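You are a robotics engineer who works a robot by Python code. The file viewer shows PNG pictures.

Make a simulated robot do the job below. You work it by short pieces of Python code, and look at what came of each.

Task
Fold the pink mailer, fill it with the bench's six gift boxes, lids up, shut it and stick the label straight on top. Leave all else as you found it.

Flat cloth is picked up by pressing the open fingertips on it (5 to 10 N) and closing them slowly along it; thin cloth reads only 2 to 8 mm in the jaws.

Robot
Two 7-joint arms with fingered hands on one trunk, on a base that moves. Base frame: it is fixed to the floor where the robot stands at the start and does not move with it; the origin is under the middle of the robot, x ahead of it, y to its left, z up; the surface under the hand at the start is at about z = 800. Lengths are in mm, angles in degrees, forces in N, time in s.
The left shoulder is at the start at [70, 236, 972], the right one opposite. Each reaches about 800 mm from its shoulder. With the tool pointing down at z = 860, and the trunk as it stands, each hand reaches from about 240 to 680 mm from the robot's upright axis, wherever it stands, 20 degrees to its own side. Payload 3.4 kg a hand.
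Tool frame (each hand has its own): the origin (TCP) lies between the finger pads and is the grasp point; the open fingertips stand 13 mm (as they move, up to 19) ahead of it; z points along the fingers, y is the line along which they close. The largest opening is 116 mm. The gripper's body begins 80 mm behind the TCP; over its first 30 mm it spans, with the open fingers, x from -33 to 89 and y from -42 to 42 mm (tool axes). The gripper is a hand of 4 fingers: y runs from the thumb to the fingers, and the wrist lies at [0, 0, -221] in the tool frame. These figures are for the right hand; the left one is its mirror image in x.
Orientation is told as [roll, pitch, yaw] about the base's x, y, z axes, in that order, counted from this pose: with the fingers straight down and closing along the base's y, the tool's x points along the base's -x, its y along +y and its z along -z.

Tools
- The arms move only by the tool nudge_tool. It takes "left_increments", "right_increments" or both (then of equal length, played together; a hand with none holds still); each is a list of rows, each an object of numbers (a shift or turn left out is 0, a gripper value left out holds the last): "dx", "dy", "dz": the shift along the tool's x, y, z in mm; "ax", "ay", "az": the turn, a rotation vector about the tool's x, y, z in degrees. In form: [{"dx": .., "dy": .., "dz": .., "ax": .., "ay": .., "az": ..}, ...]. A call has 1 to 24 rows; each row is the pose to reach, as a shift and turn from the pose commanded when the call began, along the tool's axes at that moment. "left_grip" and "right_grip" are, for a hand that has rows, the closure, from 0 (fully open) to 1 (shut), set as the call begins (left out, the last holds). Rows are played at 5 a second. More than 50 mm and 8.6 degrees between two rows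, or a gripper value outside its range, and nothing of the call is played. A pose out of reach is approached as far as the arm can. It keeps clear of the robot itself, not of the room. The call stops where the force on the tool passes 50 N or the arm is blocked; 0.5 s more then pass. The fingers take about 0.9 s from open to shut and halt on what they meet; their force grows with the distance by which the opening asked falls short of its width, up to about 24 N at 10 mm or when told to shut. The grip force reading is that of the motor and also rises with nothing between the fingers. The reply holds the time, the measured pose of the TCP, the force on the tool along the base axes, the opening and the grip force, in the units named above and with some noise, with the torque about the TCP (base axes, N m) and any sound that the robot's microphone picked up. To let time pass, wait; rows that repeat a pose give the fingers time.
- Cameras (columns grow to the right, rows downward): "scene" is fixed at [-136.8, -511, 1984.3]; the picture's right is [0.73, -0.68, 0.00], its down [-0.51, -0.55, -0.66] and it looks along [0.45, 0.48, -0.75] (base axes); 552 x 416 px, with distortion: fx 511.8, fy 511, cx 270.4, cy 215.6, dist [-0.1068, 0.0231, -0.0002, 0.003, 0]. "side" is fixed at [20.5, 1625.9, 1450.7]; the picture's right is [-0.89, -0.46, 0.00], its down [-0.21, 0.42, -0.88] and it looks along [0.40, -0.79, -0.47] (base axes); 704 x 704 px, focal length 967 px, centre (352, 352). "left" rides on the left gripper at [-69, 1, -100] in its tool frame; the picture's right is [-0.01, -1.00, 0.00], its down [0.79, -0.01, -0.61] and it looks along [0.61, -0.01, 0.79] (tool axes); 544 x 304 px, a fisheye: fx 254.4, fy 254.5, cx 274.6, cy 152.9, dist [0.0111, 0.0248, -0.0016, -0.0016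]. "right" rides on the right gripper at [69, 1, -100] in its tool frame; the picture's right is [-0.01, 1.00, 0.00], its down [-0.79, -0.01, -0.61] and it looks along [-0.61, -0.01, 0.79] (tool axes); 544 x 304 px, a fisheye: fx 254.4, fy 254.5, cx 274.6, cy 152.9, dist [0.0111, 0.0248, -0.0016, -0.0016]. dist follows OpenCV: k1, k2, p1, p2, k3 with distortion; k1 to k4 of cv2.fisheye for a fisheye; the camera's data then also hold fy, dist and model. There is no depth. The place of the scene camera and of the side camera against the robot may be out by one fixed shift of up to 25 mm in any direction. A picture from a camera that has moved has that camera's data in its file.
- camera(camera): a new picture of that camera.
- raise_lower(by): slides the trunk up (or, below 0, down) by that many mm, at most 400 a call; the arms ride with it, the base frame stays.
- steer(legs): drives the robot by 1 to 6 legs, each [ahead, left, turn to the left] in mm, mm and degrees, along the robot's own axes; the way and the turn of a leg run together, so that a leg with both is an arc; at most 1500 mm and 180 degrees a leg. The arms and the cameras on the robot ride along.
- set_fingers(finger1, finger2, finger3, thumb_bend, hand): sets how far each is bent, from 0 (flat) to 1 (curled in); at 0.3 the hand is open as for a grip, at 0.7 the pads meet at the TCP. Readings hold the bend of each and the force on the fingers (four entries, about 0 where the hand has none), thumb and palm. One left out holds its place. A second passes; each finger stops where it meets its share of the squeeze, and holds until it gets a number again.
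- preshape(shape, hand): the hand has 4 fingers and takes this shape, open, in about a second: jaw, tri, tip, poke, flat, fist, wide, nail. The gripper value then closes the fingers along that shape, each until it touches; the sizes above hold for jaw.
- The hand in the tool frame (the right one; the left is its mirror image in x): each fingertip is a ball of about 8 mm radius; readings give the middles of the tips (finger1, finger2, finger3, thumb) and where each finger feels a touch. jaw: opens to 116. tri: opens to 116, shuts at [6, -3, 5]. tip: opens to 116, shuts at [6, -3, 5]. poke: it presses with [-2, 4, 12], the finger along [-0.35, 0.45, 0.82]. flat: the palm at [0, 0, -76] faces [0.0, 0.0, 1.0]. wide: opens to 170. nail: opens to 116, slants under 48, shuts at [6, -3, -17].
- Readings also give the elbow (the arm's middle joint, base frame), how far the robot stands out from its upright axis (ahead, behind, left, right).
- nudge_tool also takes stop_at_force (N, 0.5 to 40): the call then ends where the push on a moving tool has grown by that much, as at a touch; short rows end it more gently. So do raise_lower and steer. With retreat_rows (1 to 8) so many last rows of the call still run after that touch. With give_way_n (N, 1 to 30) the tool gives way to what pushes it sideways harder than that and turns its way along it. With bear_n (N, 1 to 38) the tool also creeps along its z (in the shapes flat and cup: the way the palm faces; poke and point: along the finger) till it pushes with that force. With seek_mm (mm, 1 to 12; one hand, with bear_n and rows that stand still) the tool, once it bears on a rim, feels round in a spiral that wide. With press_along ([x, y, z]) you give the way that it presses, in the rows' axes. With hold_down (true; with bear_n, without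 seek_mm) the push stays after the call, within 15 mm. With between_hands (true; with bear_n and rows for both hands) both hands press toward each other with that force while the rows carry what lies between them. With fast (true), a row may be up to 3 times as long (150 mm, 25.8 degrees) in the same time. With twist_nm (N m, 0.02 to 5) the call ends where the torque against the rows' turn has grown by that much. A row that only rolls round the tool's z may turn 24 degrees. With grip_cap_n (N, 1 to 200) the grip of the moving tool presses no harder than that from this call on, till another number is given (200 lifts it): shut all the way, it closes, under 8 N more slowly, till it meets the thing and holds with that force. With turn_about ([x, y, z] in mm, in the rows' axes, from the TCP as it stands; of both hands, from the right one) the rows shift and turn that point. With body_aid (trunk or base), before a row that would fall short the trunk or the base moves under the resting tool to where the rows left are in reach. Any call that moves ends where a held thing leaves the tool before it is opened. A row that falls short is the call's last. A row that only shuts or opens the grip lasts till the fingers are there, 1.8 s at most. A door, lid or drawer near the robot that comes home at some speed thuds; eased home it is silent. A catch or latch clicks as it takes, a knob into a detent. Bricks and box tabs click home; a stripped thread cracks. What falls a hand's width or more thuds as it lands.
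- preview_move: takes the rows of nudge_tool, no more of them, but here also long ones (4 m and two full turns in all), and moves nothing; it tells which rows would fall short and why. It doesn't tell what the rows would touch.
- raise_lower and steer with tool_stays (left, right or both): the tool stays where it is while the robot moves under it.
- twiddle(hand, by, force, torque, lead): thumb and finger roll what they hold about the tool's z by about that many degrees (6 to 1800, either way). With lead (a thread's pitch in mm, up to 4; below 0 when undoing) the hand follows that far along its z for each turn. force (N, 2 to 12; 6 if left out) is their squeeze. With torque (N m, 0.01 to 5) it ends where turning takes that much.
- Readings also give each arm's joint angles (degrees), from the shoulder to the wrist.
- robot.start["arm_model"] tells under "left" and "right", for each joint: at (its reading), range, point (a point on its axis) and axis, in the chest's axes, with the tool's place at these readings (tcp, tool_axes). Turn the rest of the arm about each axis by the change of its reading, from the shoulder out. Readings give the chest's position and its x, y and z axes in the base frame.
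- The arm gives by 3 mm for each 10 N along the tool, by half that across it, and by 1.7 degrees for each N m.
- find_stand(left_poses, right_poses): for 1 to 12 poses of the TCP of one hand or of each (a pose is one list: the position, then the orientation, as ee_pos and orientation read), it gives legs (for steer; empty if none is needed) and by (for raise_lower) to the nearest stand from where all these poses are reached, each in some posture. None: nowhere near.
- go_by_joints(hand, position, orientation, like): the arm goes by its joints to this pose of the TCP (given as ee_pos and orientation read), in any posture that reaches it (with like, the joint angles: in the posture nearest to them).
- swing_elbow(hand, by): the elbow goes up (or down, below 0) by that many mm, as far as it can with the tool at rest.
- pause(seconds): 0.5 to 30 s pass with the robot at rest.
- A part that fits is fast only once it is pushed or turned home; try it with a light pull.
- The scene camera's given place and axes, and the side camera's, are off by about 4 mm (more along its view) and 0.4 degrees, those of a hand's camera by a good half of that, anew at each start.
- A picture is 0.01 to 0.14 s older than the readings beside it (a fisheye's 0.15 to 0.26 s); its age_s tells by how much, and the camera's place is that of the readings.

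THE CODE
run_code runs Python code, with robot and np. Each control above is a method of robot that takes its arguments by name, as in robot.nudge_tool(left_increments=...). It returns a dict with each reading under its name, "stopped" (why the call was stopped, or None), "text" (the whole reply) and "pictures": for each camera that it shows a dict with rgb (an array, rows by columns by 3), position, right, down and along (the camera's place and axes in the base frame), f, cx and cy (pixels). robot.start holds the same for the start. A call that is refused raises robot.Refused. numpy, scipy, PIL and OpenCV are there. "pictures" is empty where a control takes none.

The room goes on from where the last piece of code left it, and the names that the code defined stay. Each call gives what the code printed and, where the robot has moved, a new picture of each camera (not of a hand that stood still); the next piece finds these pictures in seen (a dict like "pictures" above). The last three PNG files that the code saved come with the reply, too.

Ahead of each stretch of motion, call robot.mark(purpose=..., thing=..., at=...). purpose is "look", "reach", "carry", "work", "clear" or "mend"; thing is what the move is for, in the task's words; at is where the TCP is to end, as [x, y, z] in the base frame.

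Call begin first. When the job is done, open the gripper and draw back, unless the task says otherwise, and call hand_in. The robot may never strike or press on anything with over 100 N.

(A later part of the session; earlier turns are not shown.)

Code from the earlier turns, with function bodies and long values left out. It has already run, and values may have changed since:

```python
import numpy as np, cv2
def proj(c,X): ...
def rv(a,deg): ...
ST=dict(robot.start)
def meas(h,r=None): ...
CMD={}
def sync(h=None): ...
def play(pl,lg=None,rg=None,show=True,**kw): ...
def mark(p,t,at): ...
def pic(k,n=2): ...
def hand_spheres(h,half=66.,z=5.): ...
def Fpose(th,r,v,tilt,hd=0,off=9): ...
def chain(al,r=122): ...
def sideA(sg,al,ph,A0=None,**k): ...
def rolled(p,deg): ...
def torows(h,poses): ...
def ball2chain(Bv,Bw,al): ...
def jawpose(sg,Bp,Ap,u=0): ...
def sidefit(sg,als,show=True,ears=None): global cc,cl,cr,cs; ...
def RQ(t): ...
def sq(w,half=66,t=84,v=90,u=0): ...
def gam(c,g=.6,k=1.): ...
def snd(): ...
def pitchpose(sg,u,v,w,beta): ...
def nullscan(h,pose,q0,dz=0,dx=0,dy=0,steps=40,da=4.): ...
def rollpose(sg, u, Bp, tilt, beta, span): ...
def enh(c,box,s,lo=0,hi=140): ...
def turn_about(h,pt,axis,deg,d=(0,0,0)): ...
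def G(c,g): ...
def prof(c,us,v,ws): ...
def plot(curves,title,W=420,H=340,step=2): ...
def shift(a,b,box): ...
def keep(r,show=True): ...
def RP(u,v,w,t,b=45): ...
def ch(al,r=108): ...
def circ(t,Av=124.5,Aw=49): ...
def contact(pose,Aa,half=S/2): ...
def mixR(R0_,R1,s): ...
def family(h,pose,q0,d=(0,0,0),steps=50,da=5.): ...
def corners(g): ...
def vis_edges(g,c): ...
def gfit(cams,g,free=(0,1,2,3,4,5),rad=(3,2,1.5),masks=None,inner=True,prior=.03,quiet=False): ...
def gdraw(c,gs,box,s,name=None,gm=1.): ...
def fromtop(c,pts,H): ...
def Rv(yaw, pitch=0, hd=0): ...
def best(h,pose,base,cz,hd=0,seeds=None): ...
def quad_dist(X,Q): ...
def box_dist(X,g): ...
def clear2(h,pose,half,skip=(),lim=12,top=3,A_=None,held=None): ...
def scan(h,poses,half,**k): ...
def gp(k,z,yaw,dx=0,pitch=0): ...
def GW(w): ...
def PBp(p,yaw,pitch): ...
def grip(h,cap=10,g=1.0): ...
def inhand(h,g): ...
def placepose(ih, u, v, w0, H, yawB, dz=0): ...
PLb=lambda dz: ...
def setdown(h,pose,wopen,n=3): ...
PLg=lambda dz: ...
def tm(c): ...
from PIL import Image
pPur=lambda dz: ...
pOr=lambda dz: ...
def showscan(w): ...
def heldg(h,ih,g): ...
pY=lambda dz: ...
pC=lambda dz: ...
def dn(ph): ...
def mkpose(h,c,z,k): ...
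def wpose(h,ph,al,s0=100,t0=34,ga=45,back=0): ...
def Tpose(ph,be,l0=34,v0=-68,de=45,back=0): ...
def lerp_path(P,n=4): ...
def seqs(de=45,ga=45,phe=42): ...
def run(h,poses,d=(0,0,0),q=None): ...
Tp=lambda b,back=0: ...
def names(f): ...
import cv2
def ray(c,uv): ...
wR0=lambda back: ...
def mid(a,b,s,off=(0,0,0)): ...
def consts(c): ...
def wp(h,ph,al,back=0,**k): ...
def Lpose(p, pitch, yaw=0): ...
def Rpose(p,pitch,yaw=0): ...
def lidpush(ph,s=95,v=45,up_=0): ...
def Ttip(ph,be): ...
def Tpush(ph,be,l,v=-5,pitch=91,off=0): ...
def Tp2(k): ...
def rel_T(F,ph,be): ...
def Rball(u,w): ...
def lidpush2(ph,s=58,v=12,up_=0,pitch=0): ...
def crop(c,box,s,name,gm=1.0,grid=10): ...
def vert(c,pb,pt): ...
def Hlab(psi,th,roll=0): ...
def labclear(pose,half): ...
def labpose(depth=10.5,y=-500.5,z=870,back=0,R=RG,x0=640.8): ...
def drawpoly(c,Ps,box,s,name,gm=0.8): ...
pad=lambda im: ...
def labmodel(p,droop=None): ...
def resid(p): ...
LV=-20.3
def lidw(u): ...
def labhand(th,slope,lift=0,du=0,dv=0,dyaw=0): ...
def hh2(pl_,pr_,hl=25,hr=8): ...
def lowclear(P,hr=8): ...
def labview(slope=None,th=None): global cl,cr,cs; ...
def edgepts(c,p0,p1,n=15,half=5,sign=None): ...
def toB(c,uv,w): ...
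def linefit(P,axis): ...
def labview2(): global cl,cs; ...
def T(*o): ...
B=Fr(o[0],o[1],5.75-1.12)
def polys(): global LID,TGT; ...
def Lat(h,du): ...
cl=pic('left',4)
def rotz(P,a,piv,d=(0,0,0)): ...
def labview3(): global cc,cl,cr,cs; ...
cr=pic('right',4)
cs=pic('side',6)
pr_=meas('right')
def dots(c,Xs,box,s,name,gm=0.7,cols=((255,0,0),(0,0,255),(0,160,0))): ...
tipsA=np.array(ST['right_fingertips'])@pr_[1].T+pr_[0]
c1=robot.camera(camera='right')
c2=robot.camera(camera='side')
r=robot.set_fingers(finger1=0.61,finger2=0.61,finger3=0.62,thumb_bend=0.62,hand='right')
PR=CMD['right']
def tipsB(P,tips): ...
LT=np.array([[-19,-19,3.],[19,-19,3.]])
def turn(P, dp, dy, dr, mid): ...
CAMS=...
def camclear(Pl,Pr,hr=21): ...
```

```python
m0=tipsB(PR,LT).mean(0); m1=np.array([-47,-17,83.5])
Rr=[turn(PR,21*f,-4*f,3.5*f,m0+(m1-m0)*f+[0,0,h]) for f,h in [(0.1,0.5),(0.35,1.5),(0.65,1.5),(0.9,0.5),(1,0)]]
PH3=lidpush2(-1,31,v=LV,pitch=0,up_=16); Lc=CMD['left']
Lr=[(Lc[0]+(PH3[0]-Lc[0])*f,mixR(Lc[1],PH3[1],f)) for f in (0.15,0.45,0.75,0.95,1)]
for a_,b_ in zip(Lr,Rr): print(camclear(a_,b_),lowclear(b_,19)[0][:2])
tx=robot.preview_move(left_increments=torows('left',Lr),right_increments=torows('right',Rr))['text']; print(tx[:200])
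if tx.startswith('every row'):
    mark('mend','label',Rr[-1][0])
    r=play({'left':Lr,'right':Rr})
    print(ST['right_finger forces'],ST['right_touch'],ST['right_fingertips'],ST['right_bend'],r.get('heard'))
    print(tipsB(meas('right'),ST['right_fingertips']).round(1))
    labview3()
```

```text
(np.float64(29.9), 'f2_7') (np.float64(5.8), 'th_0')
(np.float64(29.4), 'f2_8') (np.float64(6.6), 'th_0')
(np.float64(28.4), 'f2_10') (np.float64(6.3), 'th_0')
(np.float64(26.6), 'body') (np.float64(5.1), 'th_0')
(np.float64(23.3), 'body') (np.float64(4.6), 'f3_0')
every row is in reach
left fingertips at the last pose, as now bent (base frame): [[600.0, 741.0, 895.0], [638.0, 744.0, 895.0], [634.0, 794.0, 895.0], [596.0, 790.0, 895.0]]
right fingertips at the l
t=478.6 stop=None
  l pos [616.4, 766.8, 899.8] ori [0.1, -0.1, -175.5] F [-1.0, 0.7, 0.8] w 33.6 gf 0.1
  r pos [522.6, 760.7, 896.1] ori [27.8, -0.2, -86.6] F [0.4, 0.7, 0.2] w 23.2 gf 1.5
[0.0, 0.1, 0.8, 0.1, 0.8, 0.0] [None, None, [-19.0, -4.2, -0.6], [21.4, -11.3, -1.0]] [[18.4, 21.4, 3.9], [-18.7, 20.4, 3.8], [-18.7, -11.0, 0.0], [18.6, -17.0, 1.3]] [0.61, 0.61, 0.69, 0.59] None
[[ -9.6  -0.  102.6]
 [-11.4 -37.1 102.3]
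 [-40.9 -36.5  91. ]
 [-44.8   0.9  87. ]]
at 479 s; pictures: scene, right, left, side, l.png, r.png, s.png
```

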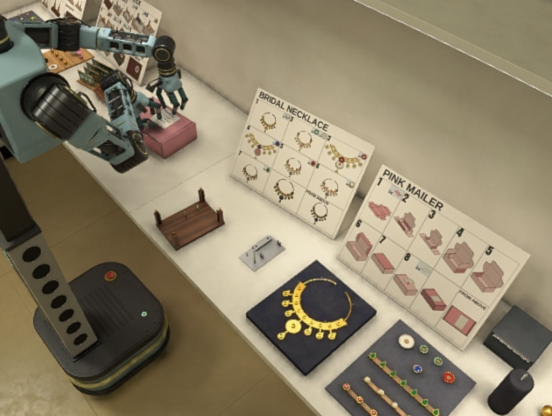

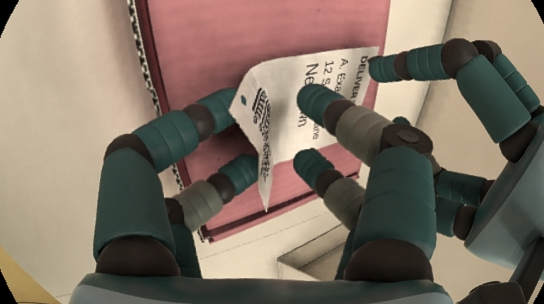

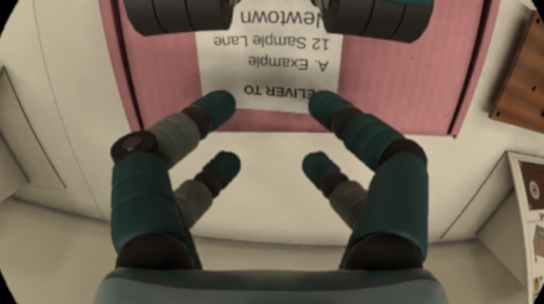

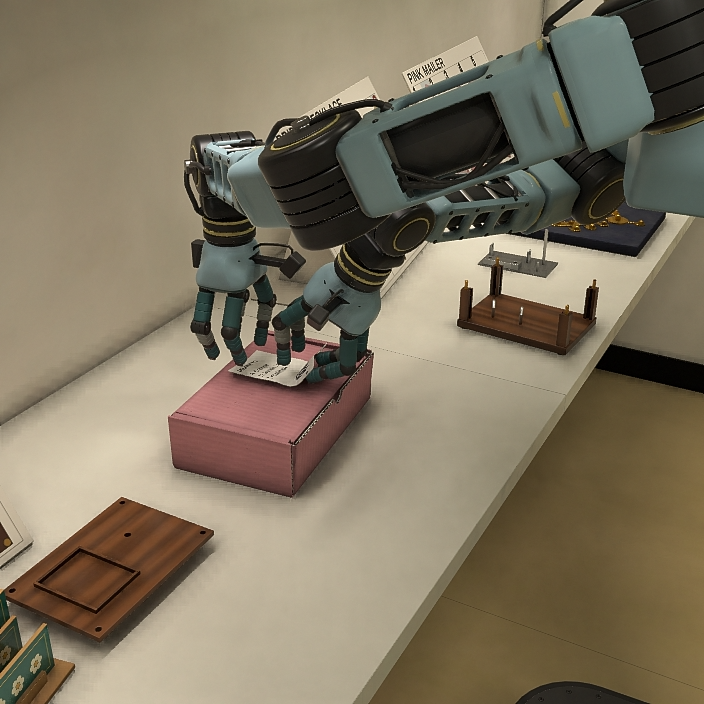

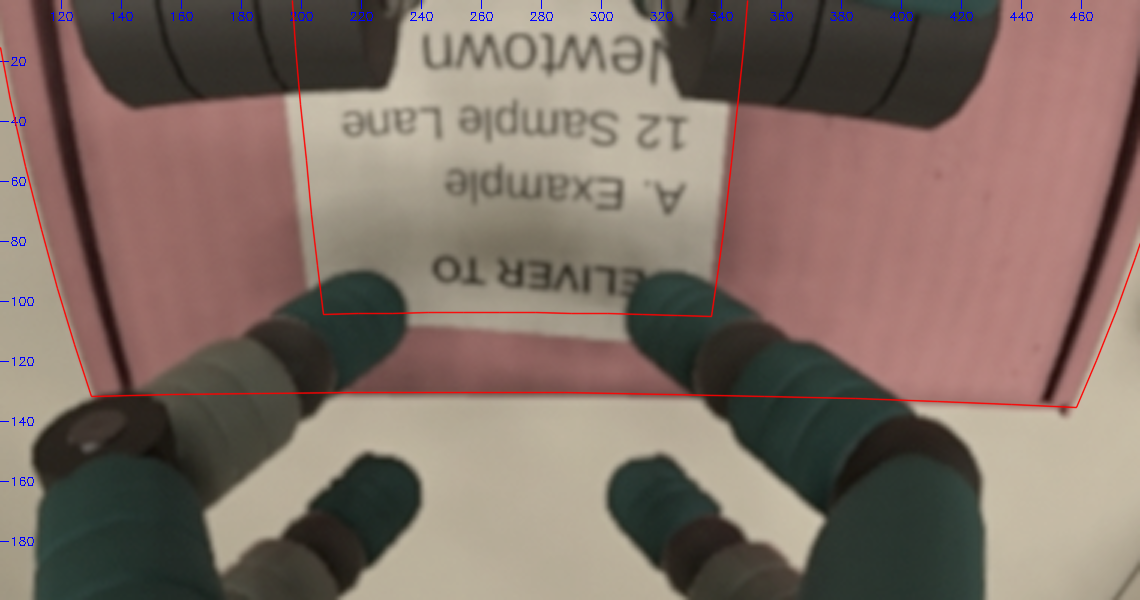

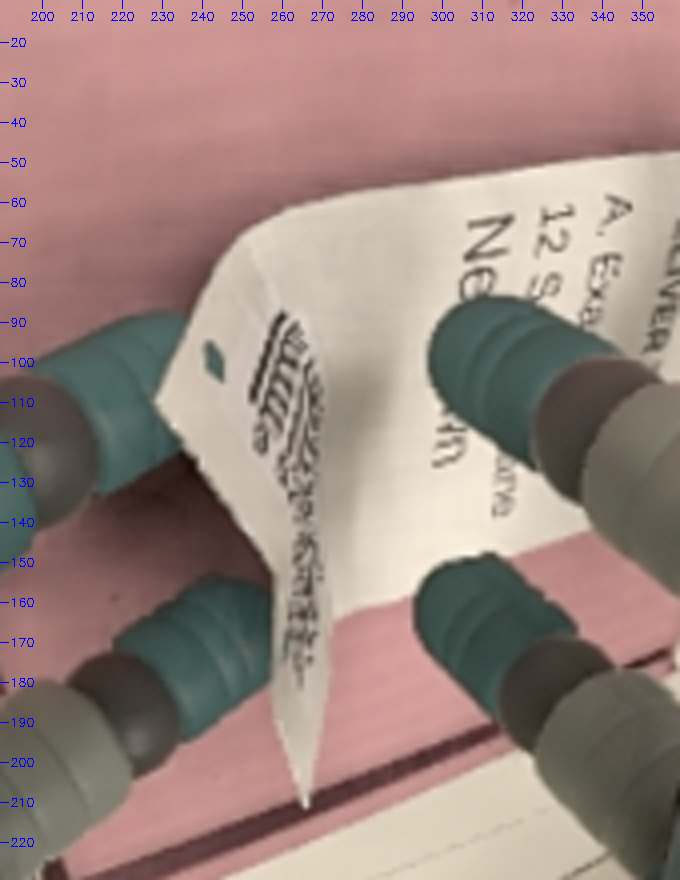

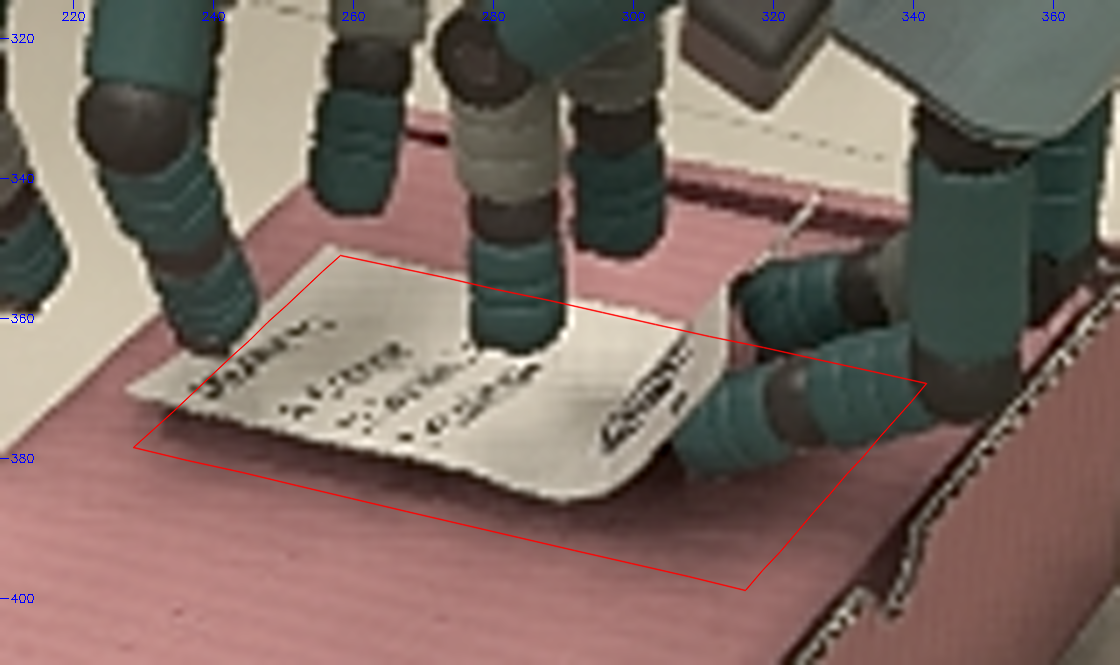

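```python
crop(cr,(320,20,420,170),6,'r.png',gm=0.7)
print('FR side',toB(cs,[(256.5,349.5)],71.5).round(1))
e=edgepts(cl,(195.5,36),(201,92),n=10); Pe=toB(cl,e,71.5); print('right edge',linefit(Pe,0),Pe[[0,-1]].round(1))
for w_ in (72,76,80):
    e=edgepts(cl,(343,40),(338,92),n=10); Pe=toB(cl,e,w_); print('left edge',w_,linefit(Pe,0),Pe[[0,-1]].round(1).tolist())
e=edgepts(cl,(238,108),(305,112.5),n=8)
for w_ in (72,76,80): print('far',w_,toB(cl,e[[0,-1]],w_).round(1).tolist())
X=T((cs,(227.5,370)),(cr,(378,46))); print('FL',B.l(X).round(1),proj(cr,X[None]),proj(cs,X[None]),proj(cl,X[None]))
e=edgepts(cl,(222,130.5),(325,131.5),half=4); e2=edgepts(cl,(412,134),(443,135),n=5,half=4); print('lid rear',linefit(toB(cl,np.vstack([e,e2]),71.3),1))
```

```text
FR side [[ 60.1 -59.8  71.5]]
right edge (np.float64(-0.2), np.float64(-60.6)) [[ 16.2 -60.6  71.5]
 [ 48.8 -60.6  71.5]]
left edge 72 (np.float64(0.71), np.float64(16.3)) [[18.0, 16.1, 72.0], [48.1, 16.4, 72.0]]
left edge 76 (np.float64(0.71), np.float64(15.2)) [[17.2, 15.0, 76.0], [46.4, 15.3, 76.0]]
left edge 80 (np.float64(0.71), np.float64(14.1)) [[16.4, 13.9, 80.0], [44.7, 14.2, 80.0]]
far 72 [[59.5, -40.0, 72.0], [62.4, -0.9, 72.0]]
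far 76 [[57.4, -39.4, 76.0], [60.2, -1.5, 76.0]]
far 80 [[55.4, -38.7, 80.0], [58.1, -2.0, 80.0]]
FL [59.2 13.9 78.4] [[380.33105659  46.73336297]] [[228.14867096 371.13015318]] [[332.27751212 114.06311354]]
lid rear (np.float64(0.07), np.float64(75.6))
at 479 s; pictures: r.png
```

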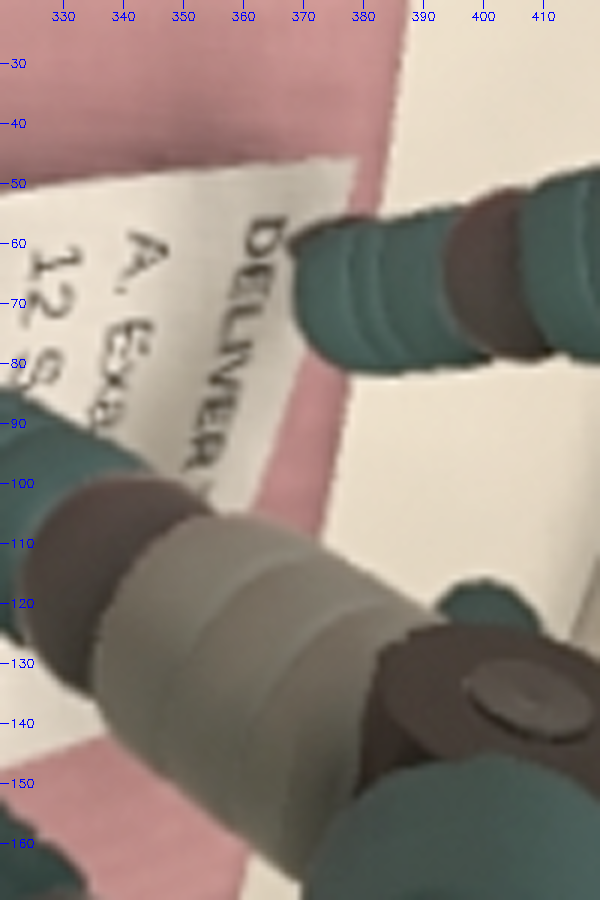

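```python
sync()
Lc=CMD['left']; PP=lidpush2(-1,32,v=-22.3,pitch=1,up_=-8.5)
print(B.l(Lc[0]).round(1),B.l(PP[0]).round(1),camclear(lidpush2(-1,32,v=-22.3,pitch=1,up_=0),meas('right')))
Pa=lidpush2(-1,32,v=-22.3,pitch=1,up_=5)
rows=[((Lc[0]+Pa[0])/2,mixR(Lc[1],Pa[1],.6)),Pa]+[lidpush2(-1,32,v=-22.3,pitch=1,up_=h) for h in (1,-2.5,-6,-8.5)]
mark('work','label',lidpush2(-1,32,v=-22.3,pitch=1)[0])
r=play({'left':rows})
print(ST['left_touch'],ST['left_finger forces'],B.l(meas('left')[0]).round(1),ST['right_finger forces'],r.get('heard'))
labview3()
```

```text
[ 63.2 -19.5  99.8] [ 62.7 -22.3  75.5] (np.float64(9.8), 'f2_10')
t=480.6 stop=stopped in row 6 (right hand): the held thing left the tool; the commanded pose is now the measured one
  l pos [618.9, 762.9, 884.9] ori [-0.5, 0.5, -175.4] F [-1.9, 0.8, 5.3] w 32.7 gf 0.0
  r pos [523.6, 759.4, 896.8] ori [28.0, -0.2, -86.6] F [1.4, -0.9, -0.1] w 17.8 gf 0.0
  >> stopped in row 6 (right hand): the held thing left the tool; the commanded pose is now the measured one
[[-14.6, 25.4, 14.2], None, None, [-14.6, -27.5, 14.3]] [4.2, 0.1, 0.1, 0.0, 1.6, 0.0] [ 65.4 -23.6  84.9] [0.0, 0.0, 0.1, 0.0, 0.0, 0.1] None
at 481 s; pictures: scene, right, left, side, l.png, r.png, s.png
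```

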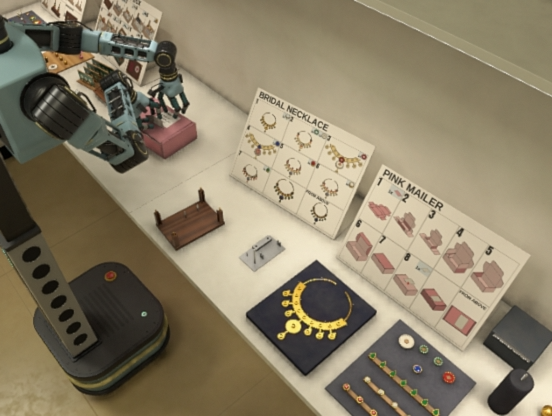

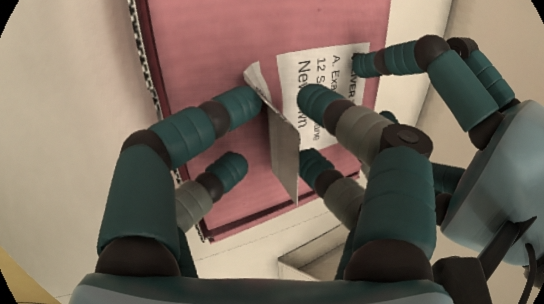

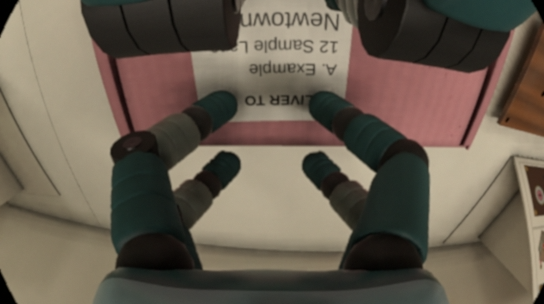

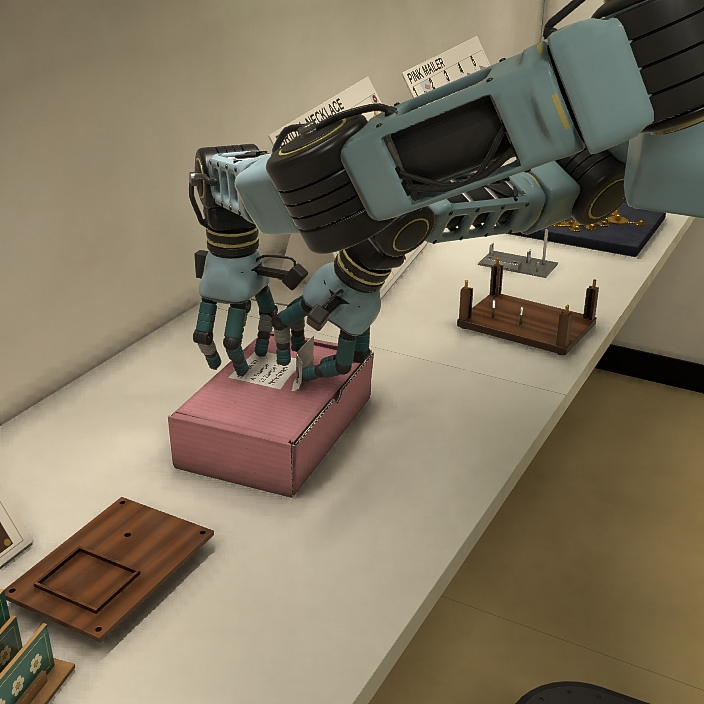

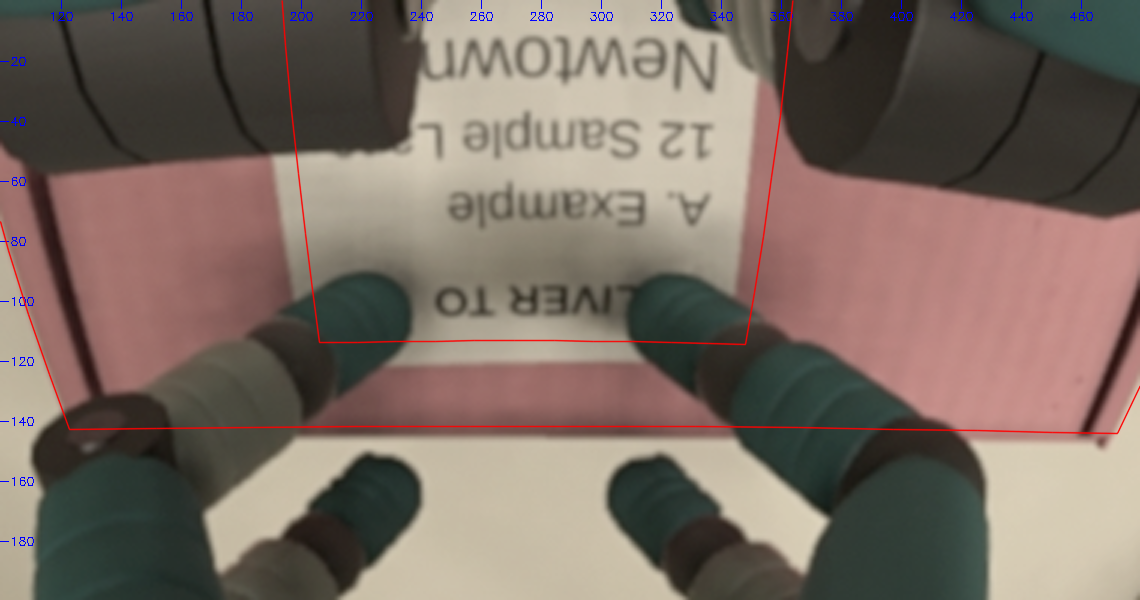

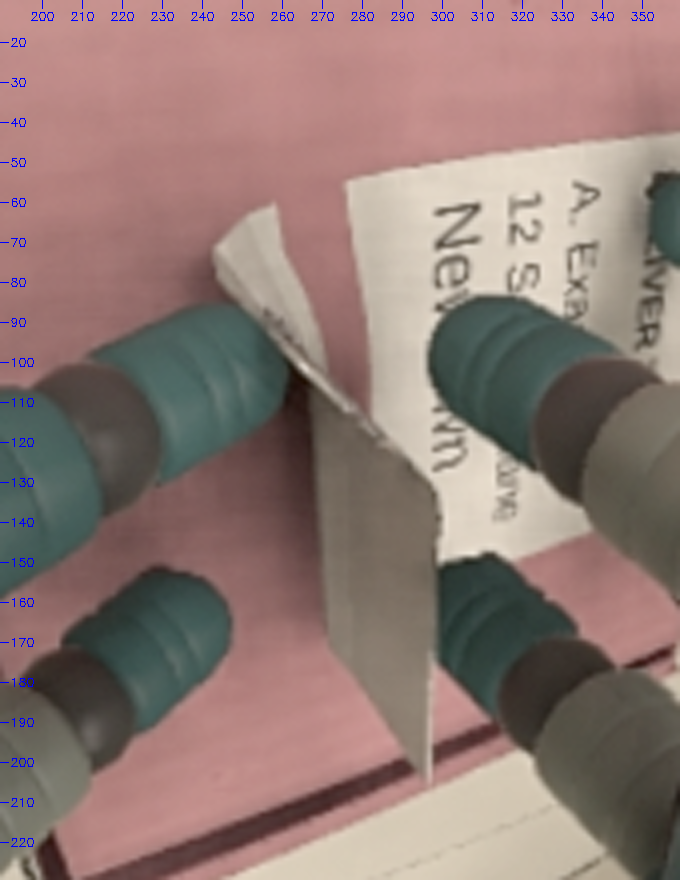

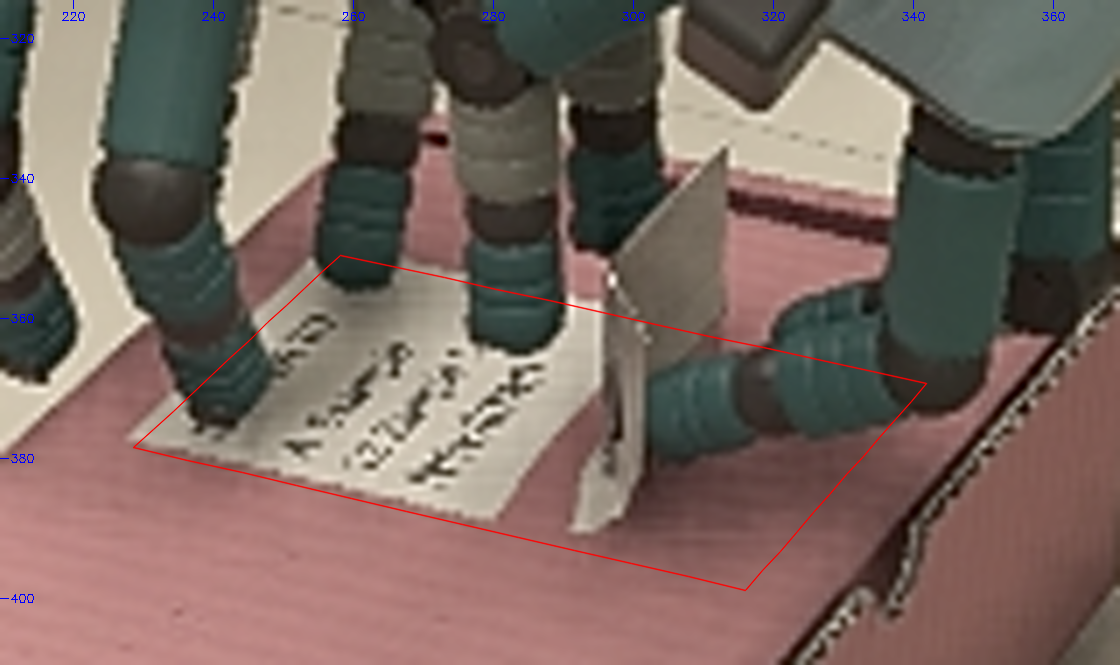

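```python
r=robot.pause(seconds=0.6); keep(r)
print(r['right_fingertips'],r['right_bend'],r['right_finger forces'],r.get('right_touch'),r['left_finger forces'],r.get('heard'))
labview3()
```

```text
t=481.2 stop=None
  l pos [618.8, 762.9, 885.1] ori [-0.3, 0.7, -175.6] F [-1.1, 0.3, 4.6] w 32.3 gf 0.1
  r pos [522.0, 761.1, 896.4] ori [28.0, -0.2, -86.5] F [-0.4, -0.1, 0.4] w 22.8 gf 0.3
[[18.4, 21.4, 3.9], [-18.7, 20.4, 3.8], [-18.4, -20.0, 4.0], [18.2, -17.3, 2.9]] [0.61, 0.61, 0.63, 0.62] [0.1, 0.0, 0.1, 0.0, 0.1, 0.1] None [4.5, 0.0, 0.0, 0.0, 0.3, 0.1] None
at 481 s; pictures: scene, right, side, l.png, r.png, s.png
```

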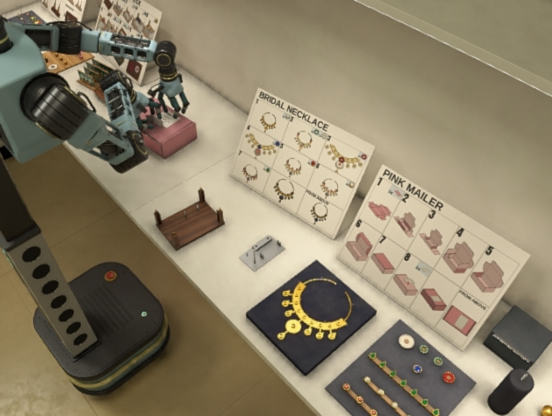

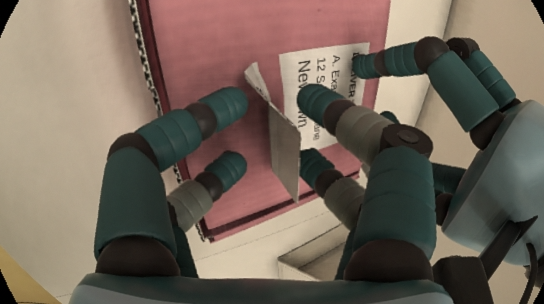

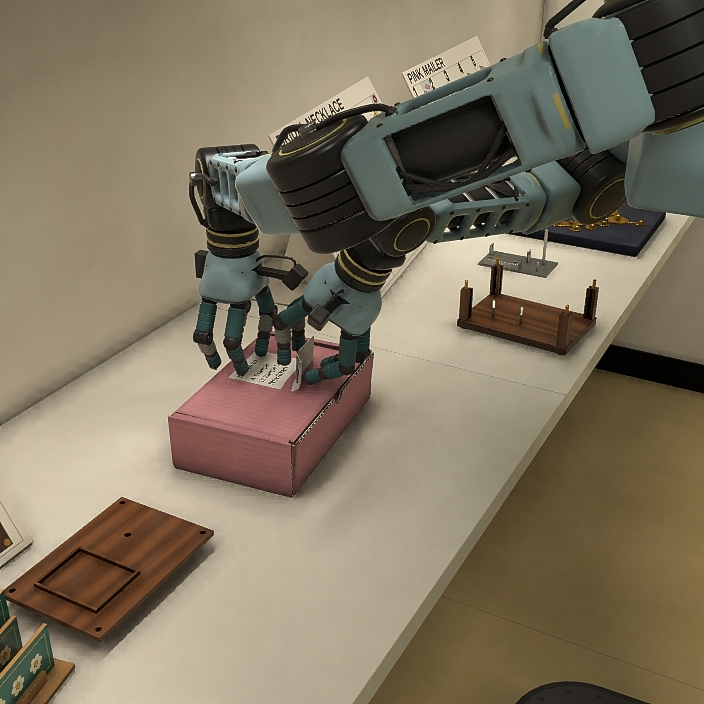

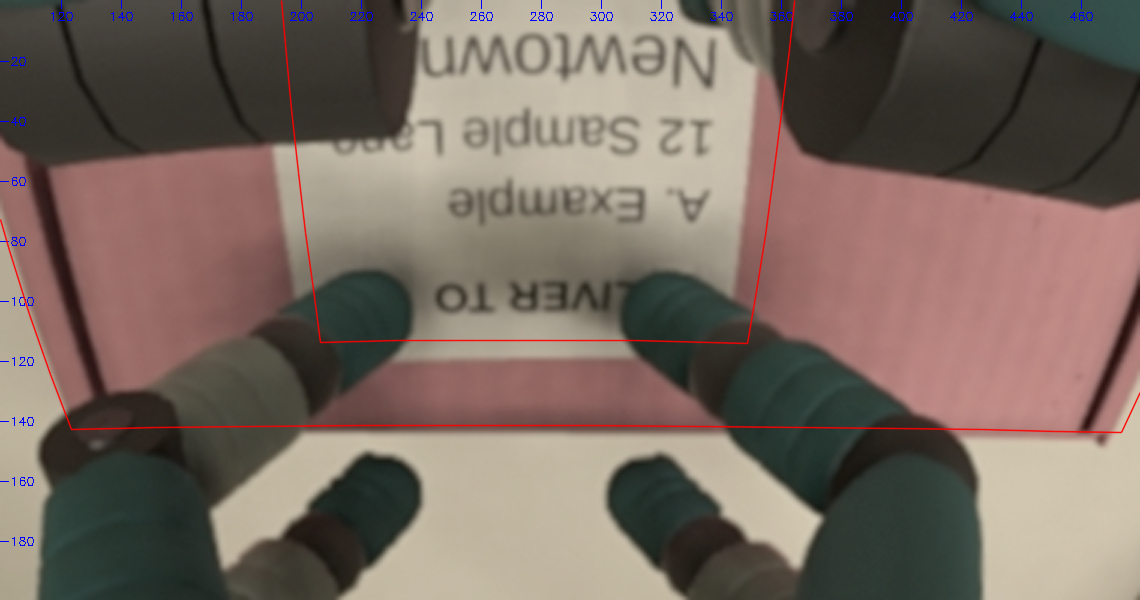

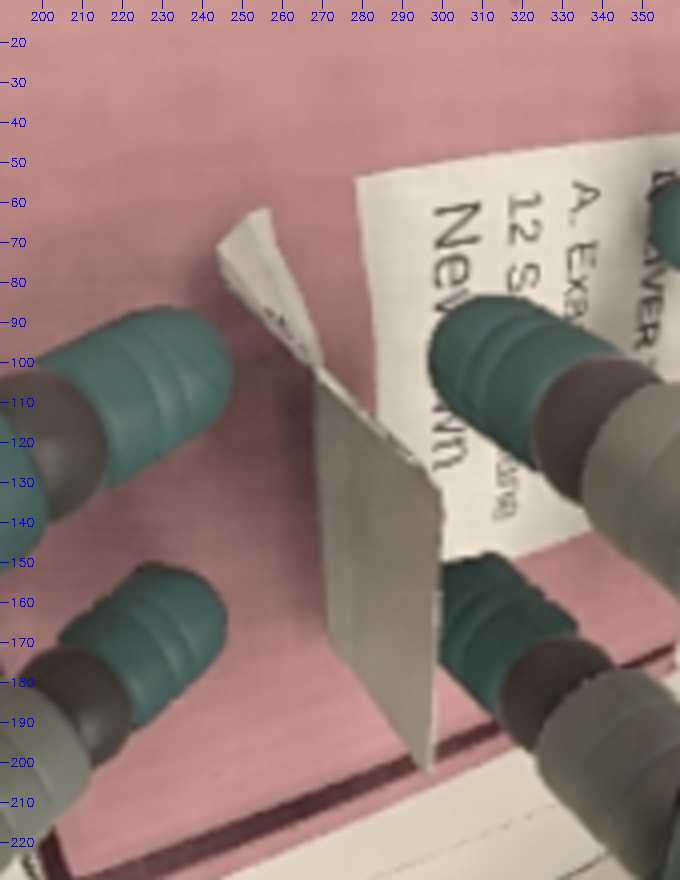

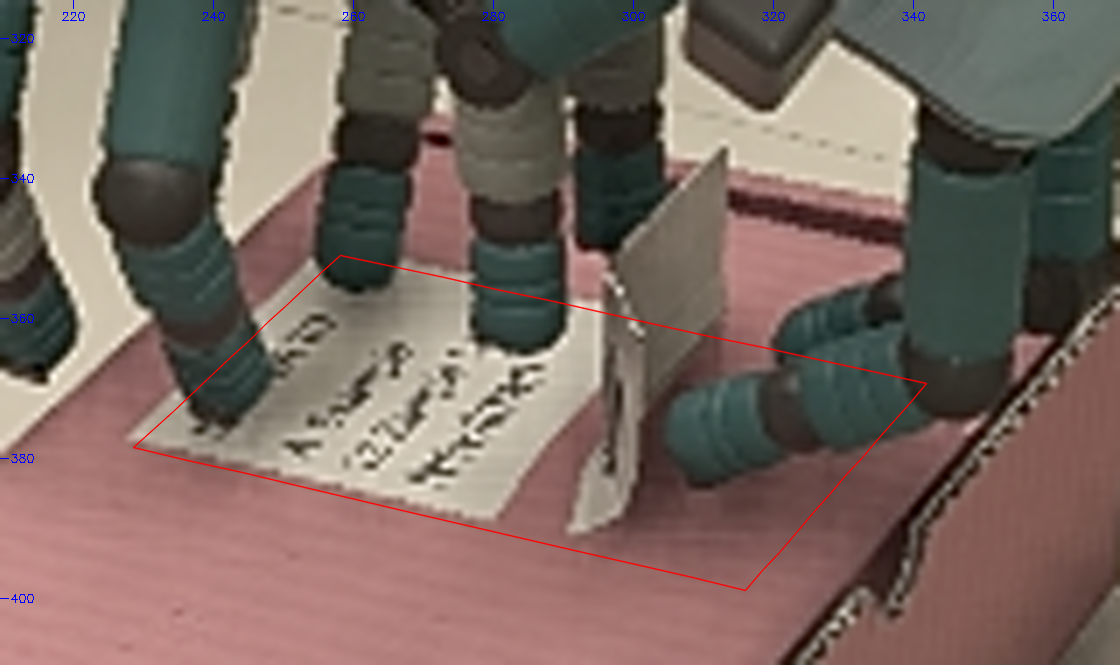

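```python
sync('right'); PR=CMD['right']
tb=tipsB(PR,ST['right_fingertips']); print(tb.round(1))
offs=[(-4,0,0),(-11,0,0),(-19,0,-0.5),(-27,0,-1),(-35,0,-2),(-43,0,-3)]
Rr=[(PR[0]+B.R@np.array(d,float),PR[1]) for d in offs]
for p in Rr: print(lowclear(p,19)[0][:2],camclear(meas('left'),p))
mark('work','label',Rr[-1][0])
r=play({'right':Rr},stop_at_force=3)
print(ST['right_finger forces'],ST.get('right_touch') if 'right_touch' in r else None,ST['left_finger forces'],r.get('heard'))
labview3()
```

```text
[[-10.3   0.4 102.9]
 [-11.9 -36.6 102.7]
 [-47.5 -35.7  83.5]
 [-44.9   0.9  85.7]]
(np.float64(5.9), 'th_0') (np.float64(15.1), 'f2_10')
(np.float64(6.1), 'th_0') (np.float64(19.1), 'f2_9')
(np.float64(5.7), 'th_0') (np.float64(24.4), 'f2_8')
(np.float64(5.3), 'th_0') (np.float64(29.4), 'f2_7')
(np.float64(4.9), 'th_0') (np.float64(34.3), 'f2_7')
(np.float64(8.1), 'th_0') (np.float64(40.1), 'f2_7')
t=482.5 stop=stopped in row 3 (right hand): the force on the tool changed by as much as was asked; the commanded pose now lies on the row's line, as far along as the tool got
  l pos [619.1, 763.1, 885.2] ori [-0.2, 0.6, -175.7] F [-1.2, -0.2, 2.0] w 35.7 gf 0.1
  r pos [515.7, 760.4, 895.8] ori [28.0, -0.2, -86.5] F [1.5, -0.7, 0.3] w 22.8 gf 1.3
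  >> stopped in row 3 (right hand): the force on the tool changed by as much as was asked; the commanded pose now lies on the row's line, as far along as the tool got
[0.0, 2.0, 0.0, 0.0, 0.2, 0.1] [None, [-18.3, 13.6, 2.2], None, None] [2.3, 0.0, 0.0, 0.1, 0.0, 0.0] None
at 482 s; pictures: scene, right, left, side, l.png, r.png, s.png
```

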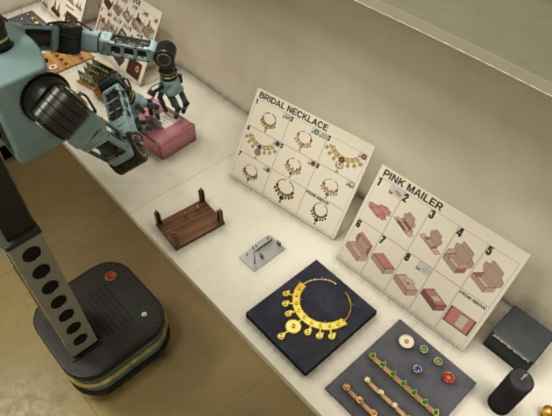

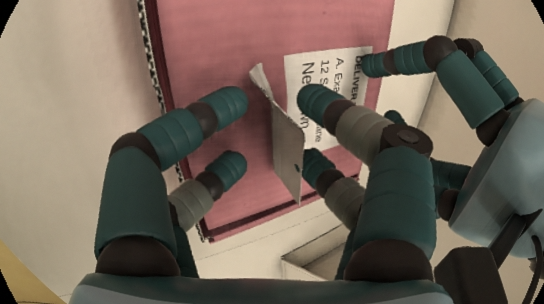

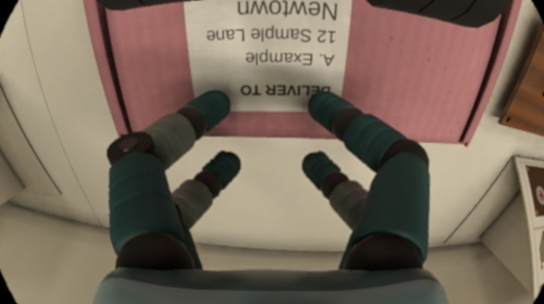

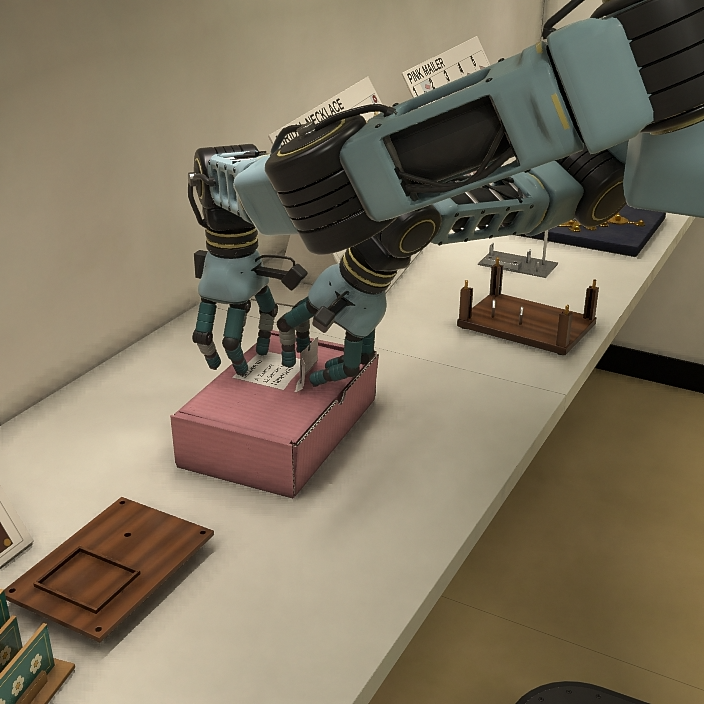

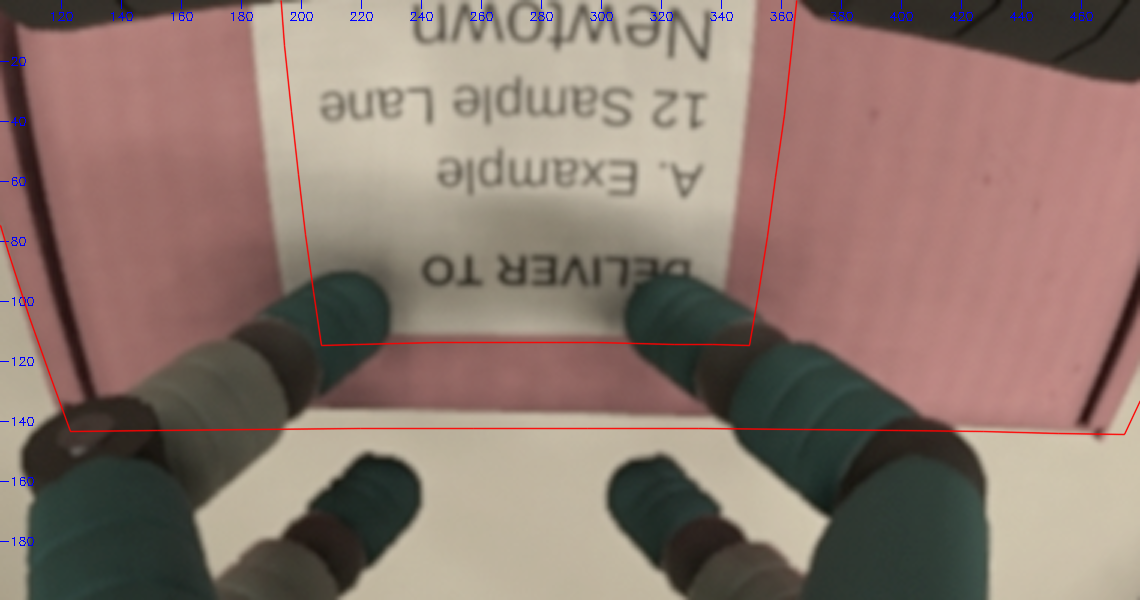

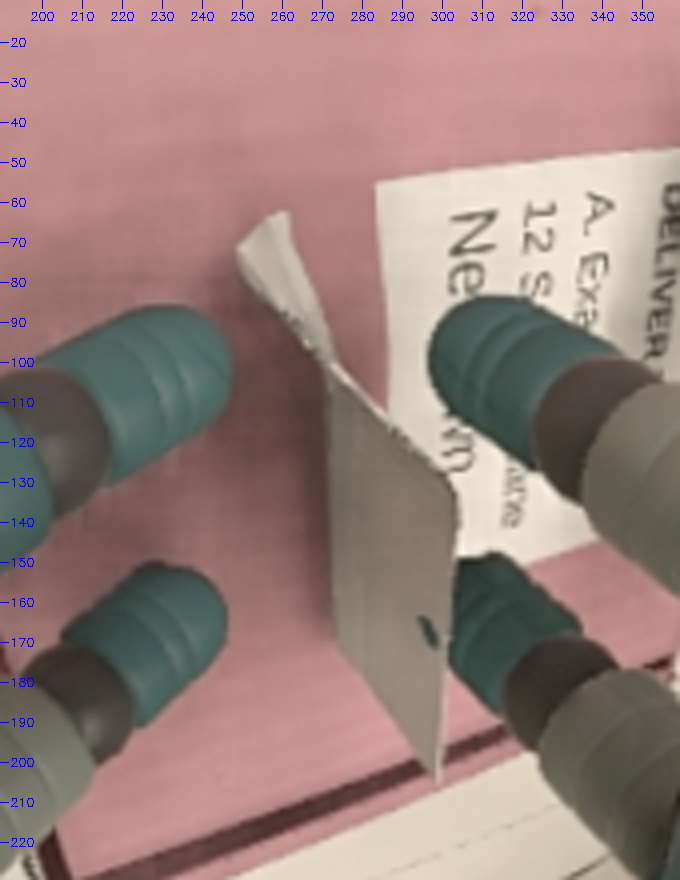

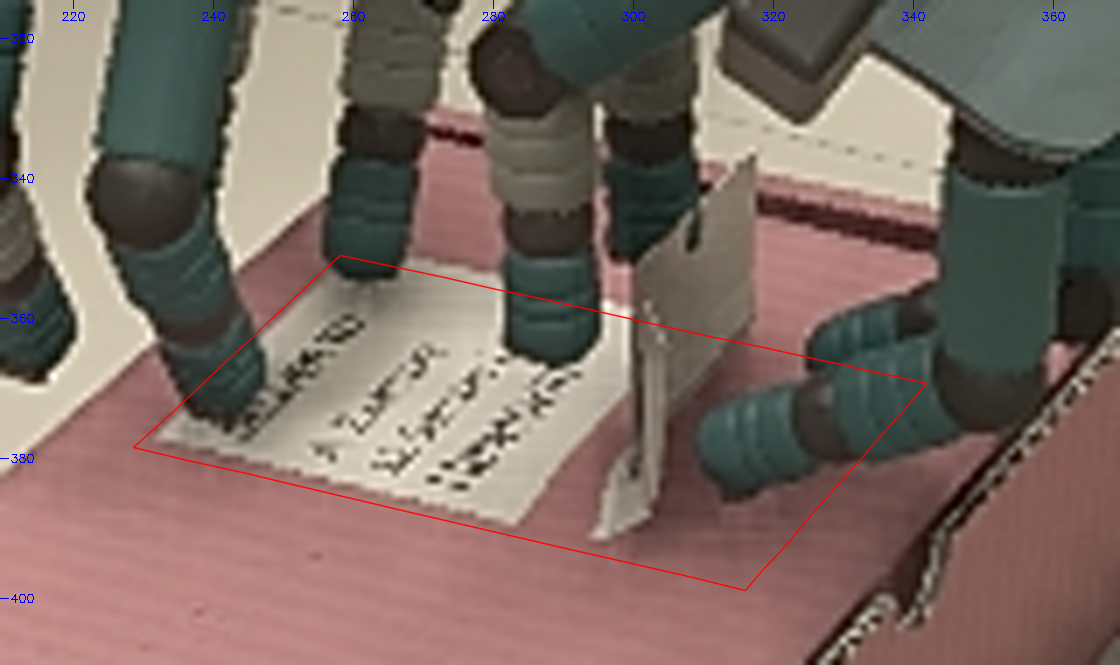

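```python
cr=pic('right',6); cs=pic('side',8); cl=pic('left',4); cc=pic('scene',8)
crop(cr,(235,45,325,215),6,'r.png',gm=0.7)
crop(cs,(275,328,330,398),14,'s.png',gm=0.7)
crop(cc,(135,95,185,135),18,'c.png',gm=0.8)
e=edgepts(cl,(210,135.5),(340,138),half=4); e2=edgepts(cl,(425,140.5),(452,142),n=5,half=4); Pe=toB(cl,np.vstack([e,e2]),71.3); print('lid rear',linefit(Pe,1),np.polyfit(Pe[:,1],Pe[:,0],1))
print('corner dot',toB(cl,[(465.5,144)],70))
e=edgepts(cl,(185,20),(192,88),n=10); print('right edge',linefit(toB(cl,e,71.5),0))
e=edgepts(cl,(349,20),(342,88),n=10); print('left edge',linefit(toB(cl,e,71.5),0))
e=edgepts(cl,(232,111),(305,111.5),n=8); print('far',linefit(toB(cl,e,71.5),1))
```

```text
lid rear (np.float64(1.55), np.float64(71.9)) [2.70963480e-02 7.18172541e+01]
corner dot [[ 75.84563882 109.59115425  70.        ]]
right edge (np.float64(-1.09), np.float64(-63.0))
left edge (np.float64(0.19), np.float64(11.4))
far (np.float64(0.38), np.float64(55.2))
at 482 s; pictures: r.png, s.png, c.png
```

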